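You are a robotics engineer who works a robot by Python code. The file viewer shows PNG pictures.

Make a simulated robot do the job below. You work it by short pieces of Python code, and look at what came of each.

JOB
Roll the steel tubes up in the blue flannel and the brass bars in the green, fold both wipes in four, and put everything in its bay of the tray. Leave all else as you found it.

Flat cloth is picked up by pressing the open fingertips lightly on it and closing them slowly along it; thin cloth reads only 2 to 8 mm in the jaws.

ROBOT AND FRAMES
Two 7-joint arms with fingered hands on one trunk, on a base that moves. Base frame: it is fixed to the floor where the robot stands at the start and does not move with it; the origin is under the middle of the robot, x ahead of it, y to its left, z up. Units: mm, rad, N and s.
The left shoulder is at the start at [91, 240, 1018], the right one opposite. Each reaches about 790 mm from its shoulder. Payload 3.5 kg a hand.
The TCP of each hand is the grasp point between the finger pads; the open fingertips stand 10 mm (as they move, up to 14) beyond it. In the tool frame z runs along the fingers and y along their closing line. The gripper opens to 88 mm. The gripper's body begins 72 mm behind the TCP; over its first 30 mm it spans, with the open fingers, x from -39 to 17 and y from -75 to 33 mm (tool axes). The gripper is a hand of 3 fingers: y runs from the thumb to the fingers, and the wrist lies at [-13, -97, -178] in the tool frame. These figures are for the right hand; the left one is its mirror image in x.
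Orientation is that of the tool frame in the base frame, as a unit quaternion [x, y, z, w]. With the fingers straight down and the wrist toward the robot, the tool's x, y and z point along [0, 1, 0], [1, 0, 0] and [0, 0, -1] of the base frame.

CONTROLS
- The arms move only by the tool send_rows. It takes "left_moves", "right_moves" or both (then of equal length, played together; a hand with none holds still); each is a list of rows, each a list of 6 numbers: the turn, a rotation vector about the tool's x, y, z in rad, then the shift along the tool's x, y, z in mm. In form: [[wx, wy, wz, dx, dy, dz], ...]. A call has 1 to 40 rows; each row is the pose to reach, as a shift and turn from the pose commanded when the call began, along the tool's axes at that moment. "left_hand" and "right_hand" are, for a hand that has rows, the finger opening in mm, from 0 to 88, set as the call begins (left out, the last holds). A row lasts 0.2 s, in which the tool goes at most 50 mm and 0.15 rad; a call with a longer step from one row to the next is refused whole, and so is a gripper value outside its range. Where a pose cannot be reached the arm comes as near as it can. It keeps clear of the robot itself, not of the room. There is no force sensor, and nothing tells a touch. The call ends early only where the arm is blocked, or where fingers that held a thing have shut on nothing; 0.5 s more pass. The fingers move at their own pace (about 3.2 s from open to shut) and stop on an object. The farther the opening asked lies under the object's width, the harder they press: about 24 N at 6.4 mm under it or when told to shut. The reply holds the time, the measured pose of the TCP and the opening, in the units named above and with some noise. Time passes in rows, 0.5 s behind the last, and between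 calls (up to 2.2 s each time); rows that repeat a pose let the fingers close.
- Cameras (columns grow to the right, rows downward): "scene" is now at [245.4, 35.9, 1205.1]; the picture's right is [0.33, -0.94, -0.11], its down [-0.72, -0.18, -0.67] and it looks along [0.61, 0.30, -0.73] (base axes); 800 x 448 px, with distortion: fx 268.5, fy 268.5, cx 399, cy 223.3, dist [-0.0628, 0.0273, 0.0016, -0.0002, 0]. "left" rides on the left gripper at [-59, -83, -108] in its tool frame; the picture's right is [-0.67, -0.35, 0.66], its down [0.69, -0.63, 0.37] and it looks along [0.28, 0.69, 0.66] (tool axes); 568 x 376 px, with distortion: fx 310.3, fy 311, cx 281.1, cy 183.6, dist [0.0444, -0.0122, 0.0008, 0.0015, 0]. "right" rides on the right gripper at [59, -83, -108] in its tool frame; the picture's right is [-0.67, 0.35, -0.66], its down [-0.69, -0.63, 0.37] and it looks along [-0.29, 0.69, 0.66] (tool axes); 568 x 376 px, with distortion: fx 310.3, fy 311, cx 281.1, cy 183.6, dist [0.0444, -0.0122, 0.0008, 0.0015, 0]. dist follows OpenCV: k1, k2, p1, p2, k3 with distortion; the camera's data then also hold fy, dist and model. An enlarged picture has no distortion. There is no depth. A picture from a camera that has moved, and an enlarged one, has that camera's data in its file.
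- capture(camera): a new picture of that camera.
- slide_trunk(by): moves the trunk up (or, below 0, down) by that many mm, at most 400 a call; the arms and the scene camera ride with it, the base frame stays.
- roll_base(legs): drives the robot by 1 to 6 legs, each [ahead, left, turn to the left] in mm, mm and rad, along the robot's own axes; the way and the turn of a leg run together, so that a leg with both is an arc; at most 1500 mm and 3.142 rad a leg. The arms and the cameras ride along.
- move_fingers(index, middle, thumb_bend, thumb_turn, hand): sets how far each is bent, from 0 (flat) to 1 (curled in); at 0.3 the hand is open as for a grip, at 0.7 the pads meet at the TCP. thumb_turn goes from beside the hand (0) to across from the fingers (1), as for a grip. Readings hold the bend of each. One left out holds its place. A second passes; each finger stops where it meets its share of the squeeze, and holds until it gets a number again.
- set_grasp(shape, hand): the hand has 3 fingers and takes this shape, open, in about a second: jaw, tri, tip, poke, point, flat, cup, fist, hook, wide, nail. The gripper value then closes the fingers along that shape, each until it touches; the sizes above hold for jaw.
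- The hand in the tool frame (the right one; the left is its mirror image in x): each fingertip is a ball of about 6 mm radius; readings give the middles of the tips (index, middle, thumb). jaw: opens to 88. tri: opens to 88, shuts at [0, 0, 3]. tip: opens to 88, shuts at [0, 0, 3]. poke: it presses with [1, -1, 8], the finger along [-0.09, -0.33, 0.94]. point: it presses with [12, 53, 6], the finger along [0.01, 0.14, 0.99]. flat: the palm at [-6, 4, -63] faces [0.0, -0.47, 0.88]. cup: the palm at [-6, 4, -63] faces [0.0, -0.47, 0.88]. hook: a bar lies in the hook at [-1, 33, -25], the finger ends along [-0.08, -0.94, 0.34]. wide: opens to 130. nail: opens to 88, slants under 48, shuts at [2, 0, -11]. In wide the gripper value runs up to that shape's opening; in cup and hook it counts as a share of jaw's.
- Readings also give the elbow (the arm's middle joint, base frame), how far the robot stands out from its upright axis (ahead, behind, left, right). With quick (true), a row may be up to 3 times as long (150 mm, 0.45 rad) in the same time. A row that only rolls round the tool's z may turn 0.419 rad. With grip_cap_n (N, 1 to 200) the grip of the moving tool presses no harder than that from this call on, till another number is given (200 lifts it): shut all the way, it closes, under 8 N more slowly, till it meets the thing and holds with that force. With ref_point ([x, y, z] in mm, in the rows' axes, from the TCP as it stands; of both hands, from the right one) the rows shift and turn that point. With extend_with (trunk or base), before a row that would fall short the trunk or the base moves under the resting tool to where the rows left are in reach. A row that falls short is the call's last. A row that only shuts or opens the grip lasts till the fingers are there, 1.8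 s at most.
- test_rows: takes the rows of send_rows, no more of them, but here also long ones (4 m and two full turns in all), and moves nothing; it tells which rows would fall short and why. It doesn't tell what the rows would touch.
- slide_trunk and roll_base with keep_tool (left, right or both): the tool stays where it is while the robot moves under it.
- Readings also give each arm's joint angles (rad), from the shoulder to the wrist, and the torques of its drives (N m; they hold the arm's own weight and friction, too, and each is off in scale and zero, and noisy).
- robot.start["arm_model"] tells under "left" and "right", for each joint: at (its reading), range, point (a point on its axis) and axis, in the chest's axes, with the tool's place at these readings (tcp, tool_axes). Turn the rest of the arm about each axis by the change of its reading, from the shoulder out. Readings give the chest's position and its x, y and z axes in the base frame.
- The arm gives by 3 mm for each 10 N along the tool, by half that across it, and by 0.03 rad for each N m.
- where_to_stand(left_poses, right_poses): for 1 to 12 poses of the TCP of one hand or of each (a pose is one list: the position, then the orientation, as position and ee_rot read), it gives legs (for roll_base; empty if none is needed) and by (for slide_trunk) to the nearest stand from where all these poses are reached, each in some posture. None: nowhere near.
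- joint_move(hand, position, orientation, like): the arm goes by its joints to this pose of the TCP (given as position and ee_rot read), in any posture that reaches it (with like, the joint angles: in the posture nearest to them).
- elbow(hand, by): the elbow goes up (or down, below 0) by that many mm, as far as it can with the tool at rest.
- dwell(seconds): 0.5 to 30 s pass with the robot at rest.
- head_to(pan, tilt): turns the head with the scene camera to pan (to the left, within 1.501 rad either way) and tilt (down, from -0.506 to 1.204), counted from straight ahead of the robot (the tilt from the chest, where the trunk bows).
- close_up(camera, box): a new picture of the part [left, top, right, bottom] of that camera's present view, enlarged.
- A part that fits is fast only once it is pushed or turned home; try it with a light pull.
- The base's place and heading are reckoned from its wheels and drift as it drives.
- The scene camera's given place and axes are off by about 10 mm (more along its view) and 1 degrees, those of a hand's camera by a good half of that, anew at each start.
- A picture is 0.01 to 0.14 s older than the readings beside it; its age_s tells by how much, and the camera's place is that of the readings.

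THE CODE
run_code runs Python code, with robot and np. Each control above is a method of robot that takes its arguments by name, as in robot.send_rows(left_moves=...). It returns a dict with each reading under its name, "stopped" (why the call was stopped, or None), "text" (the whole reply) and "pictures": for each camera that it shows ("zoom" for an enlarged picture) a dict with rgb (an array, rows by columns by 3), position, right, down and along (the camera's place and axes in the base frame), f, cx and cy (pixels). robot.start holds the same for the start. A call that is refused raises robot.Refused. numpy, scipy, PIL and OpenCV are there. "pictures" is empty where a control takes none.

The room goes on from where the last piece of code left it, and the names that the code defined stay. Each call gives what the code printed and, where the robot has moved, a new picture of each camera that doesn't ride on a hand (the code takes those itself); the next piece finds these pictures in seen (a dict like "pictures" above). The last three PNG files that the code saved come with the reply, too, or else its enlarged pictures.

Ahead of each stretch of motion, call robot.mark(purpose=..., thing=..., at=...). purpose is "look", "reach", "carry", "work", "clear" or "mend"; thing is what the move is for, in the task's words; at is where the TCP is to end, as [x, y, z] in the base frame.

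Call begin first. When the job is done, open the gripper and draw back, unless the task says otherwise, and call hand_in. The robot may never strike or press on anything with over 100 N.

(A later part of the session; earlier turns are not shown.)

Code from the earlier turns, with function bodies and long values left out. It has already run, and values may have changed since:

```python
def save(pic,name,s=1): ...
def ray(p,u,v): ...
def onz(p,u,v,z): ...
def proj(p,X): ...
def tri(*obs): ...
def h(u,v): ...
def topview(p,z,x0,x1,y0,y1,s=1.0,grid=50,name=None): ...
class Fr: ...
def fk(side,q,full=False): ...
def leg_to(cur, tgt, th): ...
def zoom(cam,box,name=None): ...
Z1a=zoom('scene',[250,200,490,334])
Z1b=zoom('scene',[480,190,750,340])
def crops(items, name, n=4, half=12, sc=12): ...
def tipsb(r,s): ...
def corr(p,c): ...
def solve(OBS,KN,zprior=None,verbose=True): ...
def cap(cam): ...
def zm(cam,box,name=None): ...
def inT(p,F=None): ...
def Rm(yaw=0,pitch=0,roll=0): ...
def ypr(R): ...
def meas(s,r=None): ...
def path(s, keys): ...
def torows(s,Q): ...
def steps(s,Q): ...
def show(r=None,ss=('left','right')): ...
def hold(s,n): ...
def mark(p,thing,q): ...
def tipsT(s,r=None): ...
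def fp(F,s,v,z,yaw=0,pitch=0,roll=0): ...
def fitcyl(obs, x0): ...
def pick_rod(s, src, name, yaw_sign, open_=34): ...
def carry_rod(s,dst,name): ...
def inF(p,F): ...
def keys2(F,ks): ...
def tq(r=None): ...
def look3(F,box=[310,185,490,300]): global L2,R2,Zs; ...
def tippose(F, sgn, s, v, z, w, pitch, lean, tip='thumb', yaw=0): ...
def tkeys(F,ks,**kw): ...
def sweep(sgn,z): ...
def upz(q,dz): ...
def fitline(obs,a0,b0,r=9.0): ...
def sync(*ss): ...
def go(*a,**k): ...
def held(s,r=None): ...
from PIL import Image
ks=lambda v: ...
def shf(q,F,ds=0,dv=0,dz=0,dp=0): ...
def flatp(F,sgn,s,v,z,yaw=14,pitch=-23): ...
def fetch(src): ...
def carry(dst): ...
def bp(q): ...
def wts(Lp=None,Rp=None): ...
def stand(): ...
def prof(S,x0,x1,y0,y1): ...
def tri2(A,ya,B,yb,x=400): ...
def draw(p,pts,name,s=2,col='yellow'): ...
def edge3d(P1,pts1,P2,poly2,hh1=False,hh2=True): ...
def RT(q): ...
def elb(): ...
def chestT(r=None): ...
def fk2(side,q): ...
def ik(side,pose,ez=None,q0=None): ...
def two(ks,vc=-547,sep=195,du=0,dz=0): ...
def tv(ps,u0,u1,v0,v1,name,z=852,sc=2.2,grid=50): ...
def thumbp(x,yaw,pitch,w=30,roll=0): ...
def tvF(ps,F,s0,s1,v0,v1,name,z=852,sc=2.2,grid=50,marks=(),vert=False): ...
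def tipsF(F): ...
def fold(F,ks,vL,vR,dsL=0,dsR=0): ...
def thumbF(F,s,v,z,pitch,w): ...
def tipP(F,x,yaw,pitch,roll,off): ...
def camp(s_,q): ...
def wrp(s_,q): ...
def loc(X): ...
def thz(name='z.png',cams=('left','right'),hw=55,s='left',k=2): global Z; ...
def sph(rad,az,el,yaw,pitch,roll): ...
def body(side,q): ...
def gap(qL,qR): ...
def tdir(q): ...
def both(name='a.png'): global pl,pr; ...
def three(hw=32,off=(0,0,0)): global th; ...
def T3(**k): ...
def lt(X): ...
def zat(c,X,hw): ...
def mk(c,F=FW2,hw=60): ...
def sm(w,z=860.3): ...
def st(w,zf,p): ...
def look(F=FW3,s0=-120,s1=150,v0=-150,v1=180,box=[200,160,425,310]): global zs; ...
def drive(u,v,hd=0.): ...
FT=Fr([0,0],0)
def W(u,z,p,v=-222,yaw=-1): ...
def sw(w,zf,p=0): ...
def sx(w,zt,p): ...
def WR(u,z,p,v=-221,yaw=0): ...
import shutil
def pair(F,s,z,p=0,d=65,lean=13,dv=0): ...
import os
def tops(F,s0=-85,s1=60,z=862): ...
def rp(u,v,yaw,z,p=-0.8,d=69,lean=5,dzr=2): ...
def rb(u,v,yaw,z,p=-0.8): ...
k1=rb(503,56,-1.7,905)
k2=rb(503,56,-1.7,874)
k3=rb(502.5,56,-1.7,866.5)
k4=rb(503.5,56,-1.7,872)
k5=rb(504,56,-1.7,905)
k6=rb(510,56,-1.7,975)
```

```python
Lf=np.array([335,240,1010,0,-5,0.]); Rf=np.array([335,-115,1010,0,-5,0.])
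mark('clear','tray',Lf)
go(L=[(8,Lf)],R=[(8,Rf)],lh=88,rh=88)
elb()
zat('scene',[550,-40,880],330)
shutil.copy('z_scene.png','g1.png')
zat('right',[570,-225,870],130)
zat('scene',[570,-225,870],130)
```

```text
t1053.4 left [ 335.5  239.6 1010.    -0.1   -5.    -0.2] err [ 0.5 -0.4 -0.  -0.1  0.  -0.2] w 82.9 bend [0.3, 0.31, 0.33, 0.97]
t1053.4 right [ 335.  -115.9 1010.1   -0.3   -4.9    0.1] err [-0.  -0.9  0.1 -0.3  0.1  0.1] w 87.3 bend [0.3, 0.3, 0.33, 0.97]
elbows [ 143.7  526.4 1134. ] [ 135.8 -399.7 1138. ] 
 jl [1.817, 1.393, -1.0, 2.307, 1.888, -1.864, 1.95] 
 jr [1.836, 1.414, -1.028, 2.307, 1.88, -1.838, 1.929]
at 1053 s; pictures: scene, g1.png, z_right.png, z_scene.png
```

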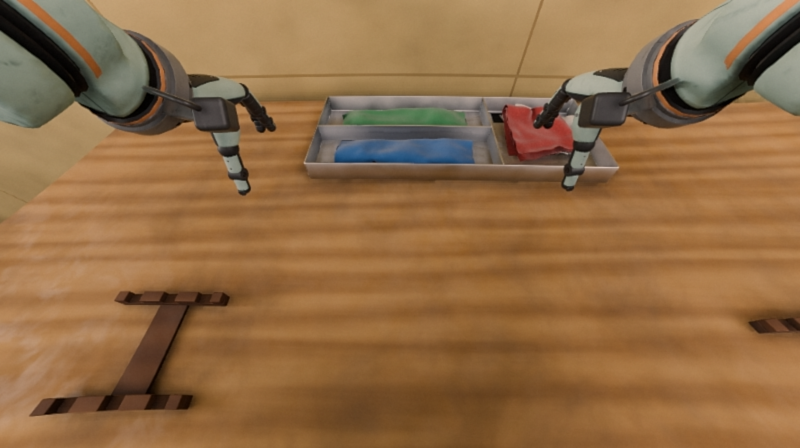

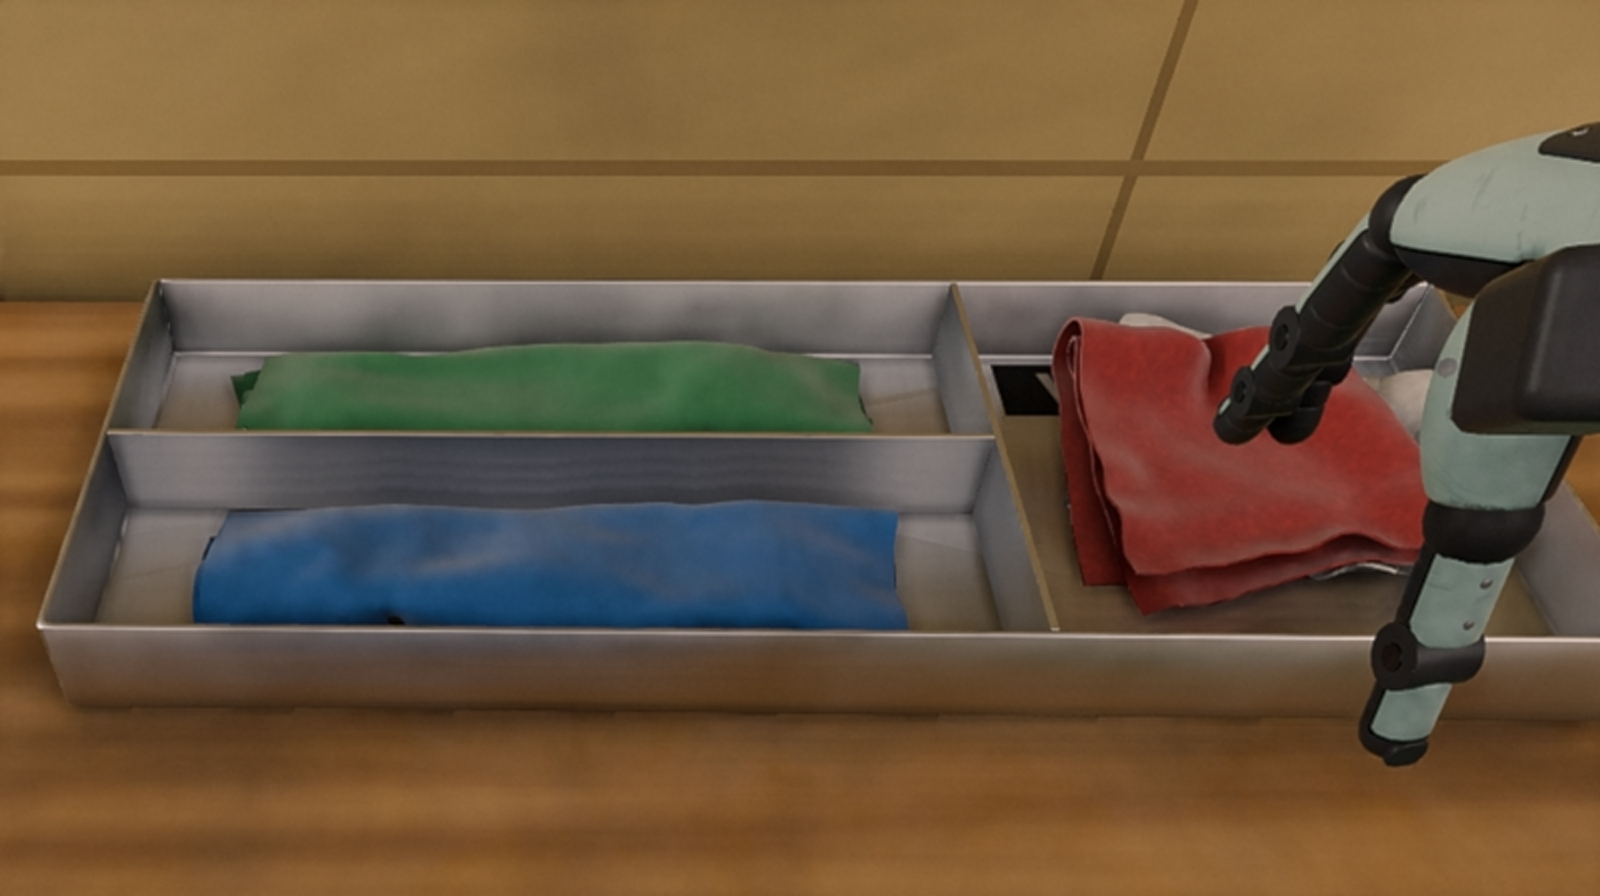

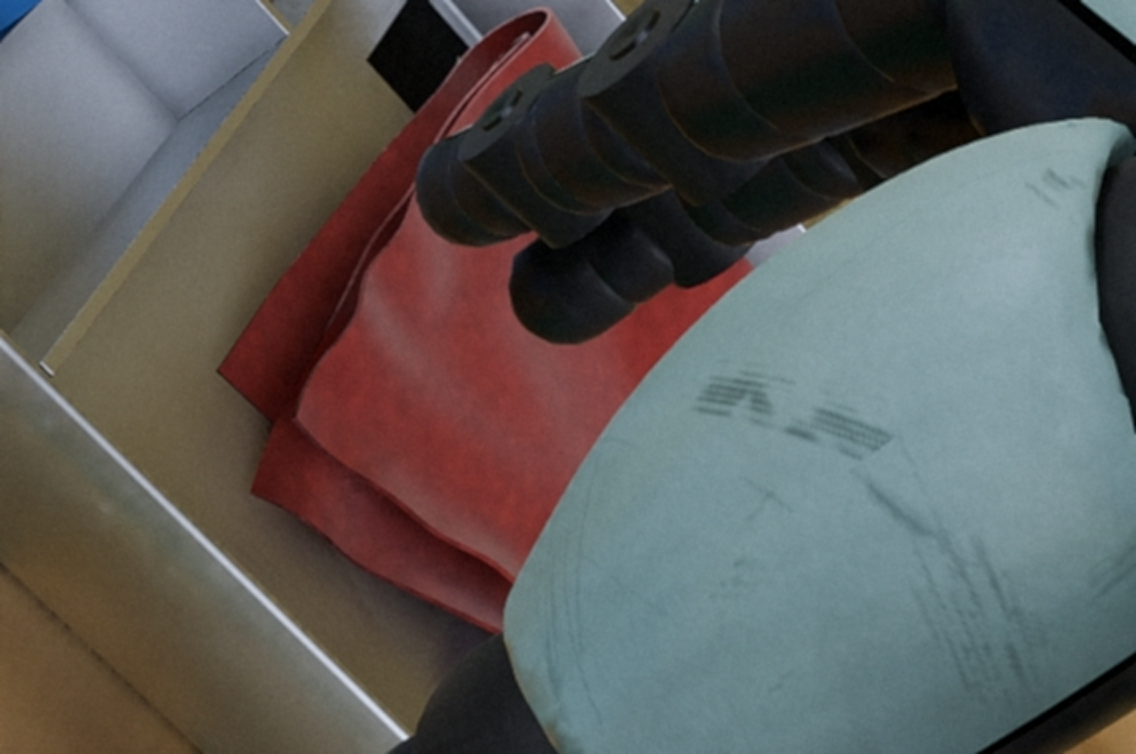

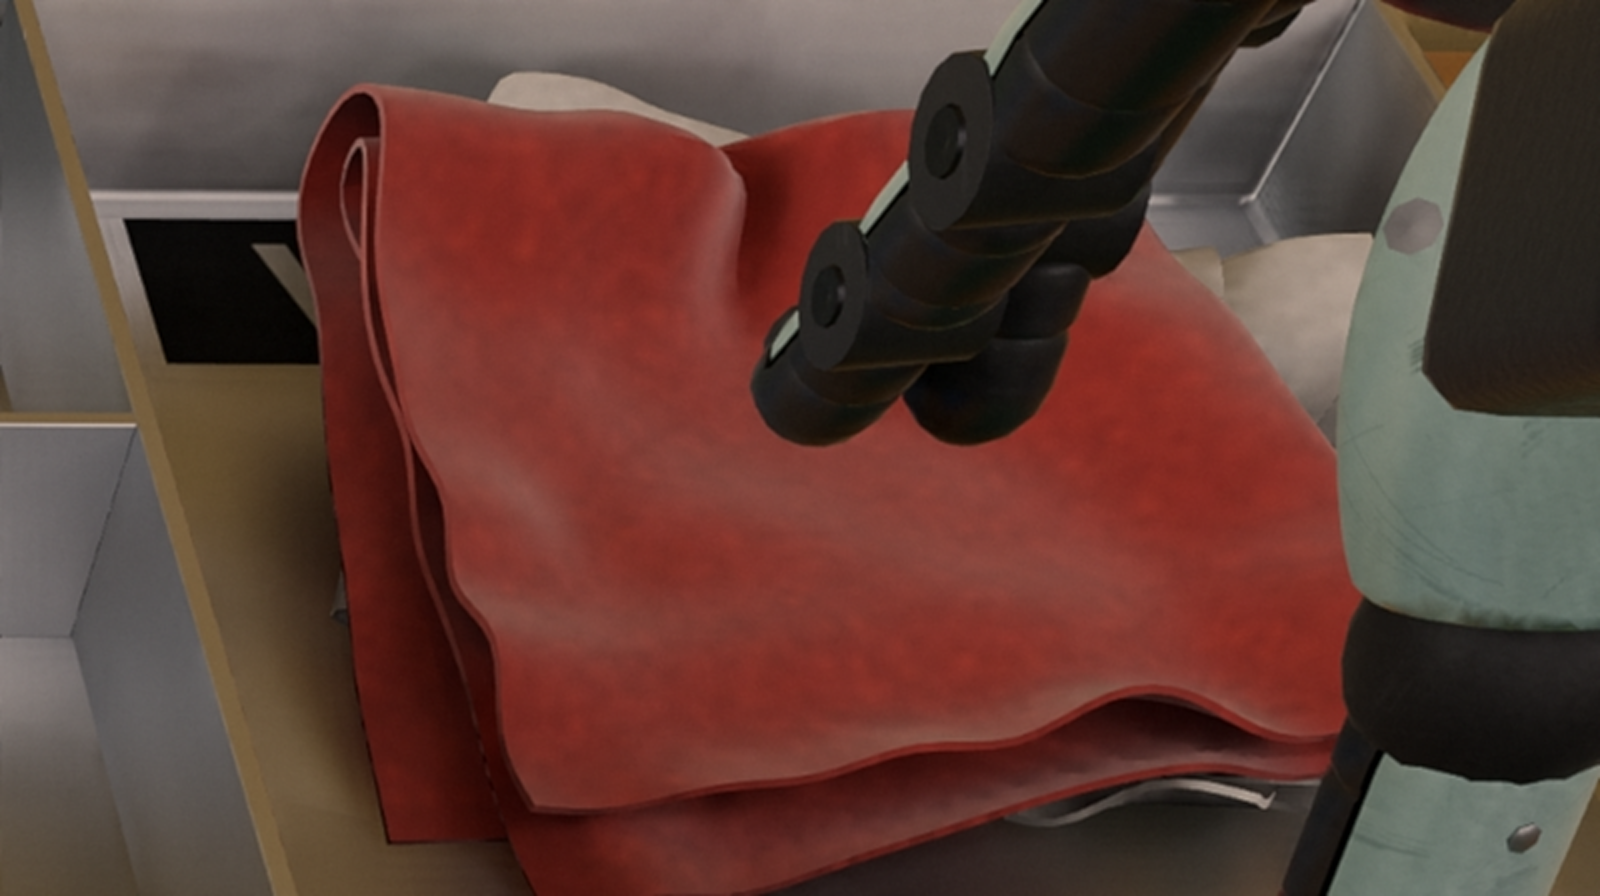

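```python
S_=cap('scene')
out=[]
for p0,(v0,v1) in ((Z1a,(290,520)),(Z1b,(-590,-360))):
    row=[]
    for p in (p0,S_):
        tvF([p],FT,20,270,v0,v1,'h.png',z=860,sc=2.0,grid=50); row.append(np.array(Image.open('h.png').convert('RGB')))
    out.append(np.hstack(row))
os.remove('h.png'); Image.fromarray(np.vstack(out)).save('g2.png')
```

```text
at 1053 s; pictures: g2.png
```

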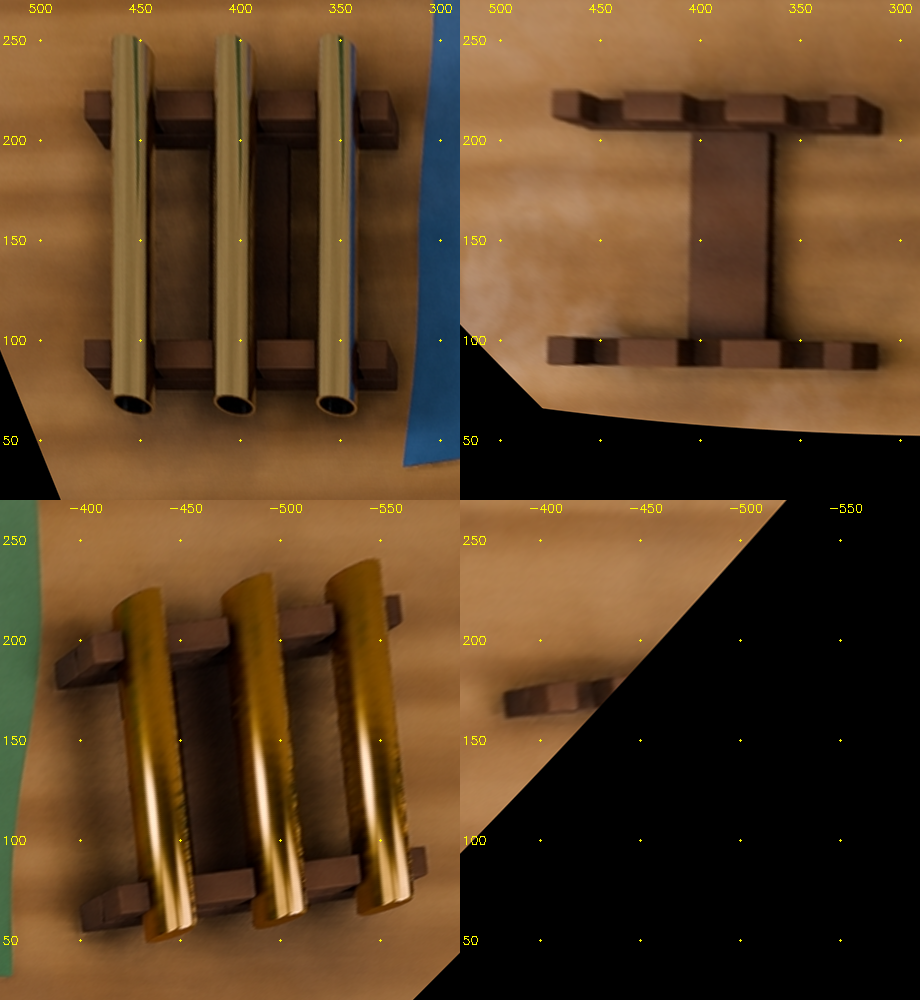

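Request:
hand_in()

```text
Handed in.
```

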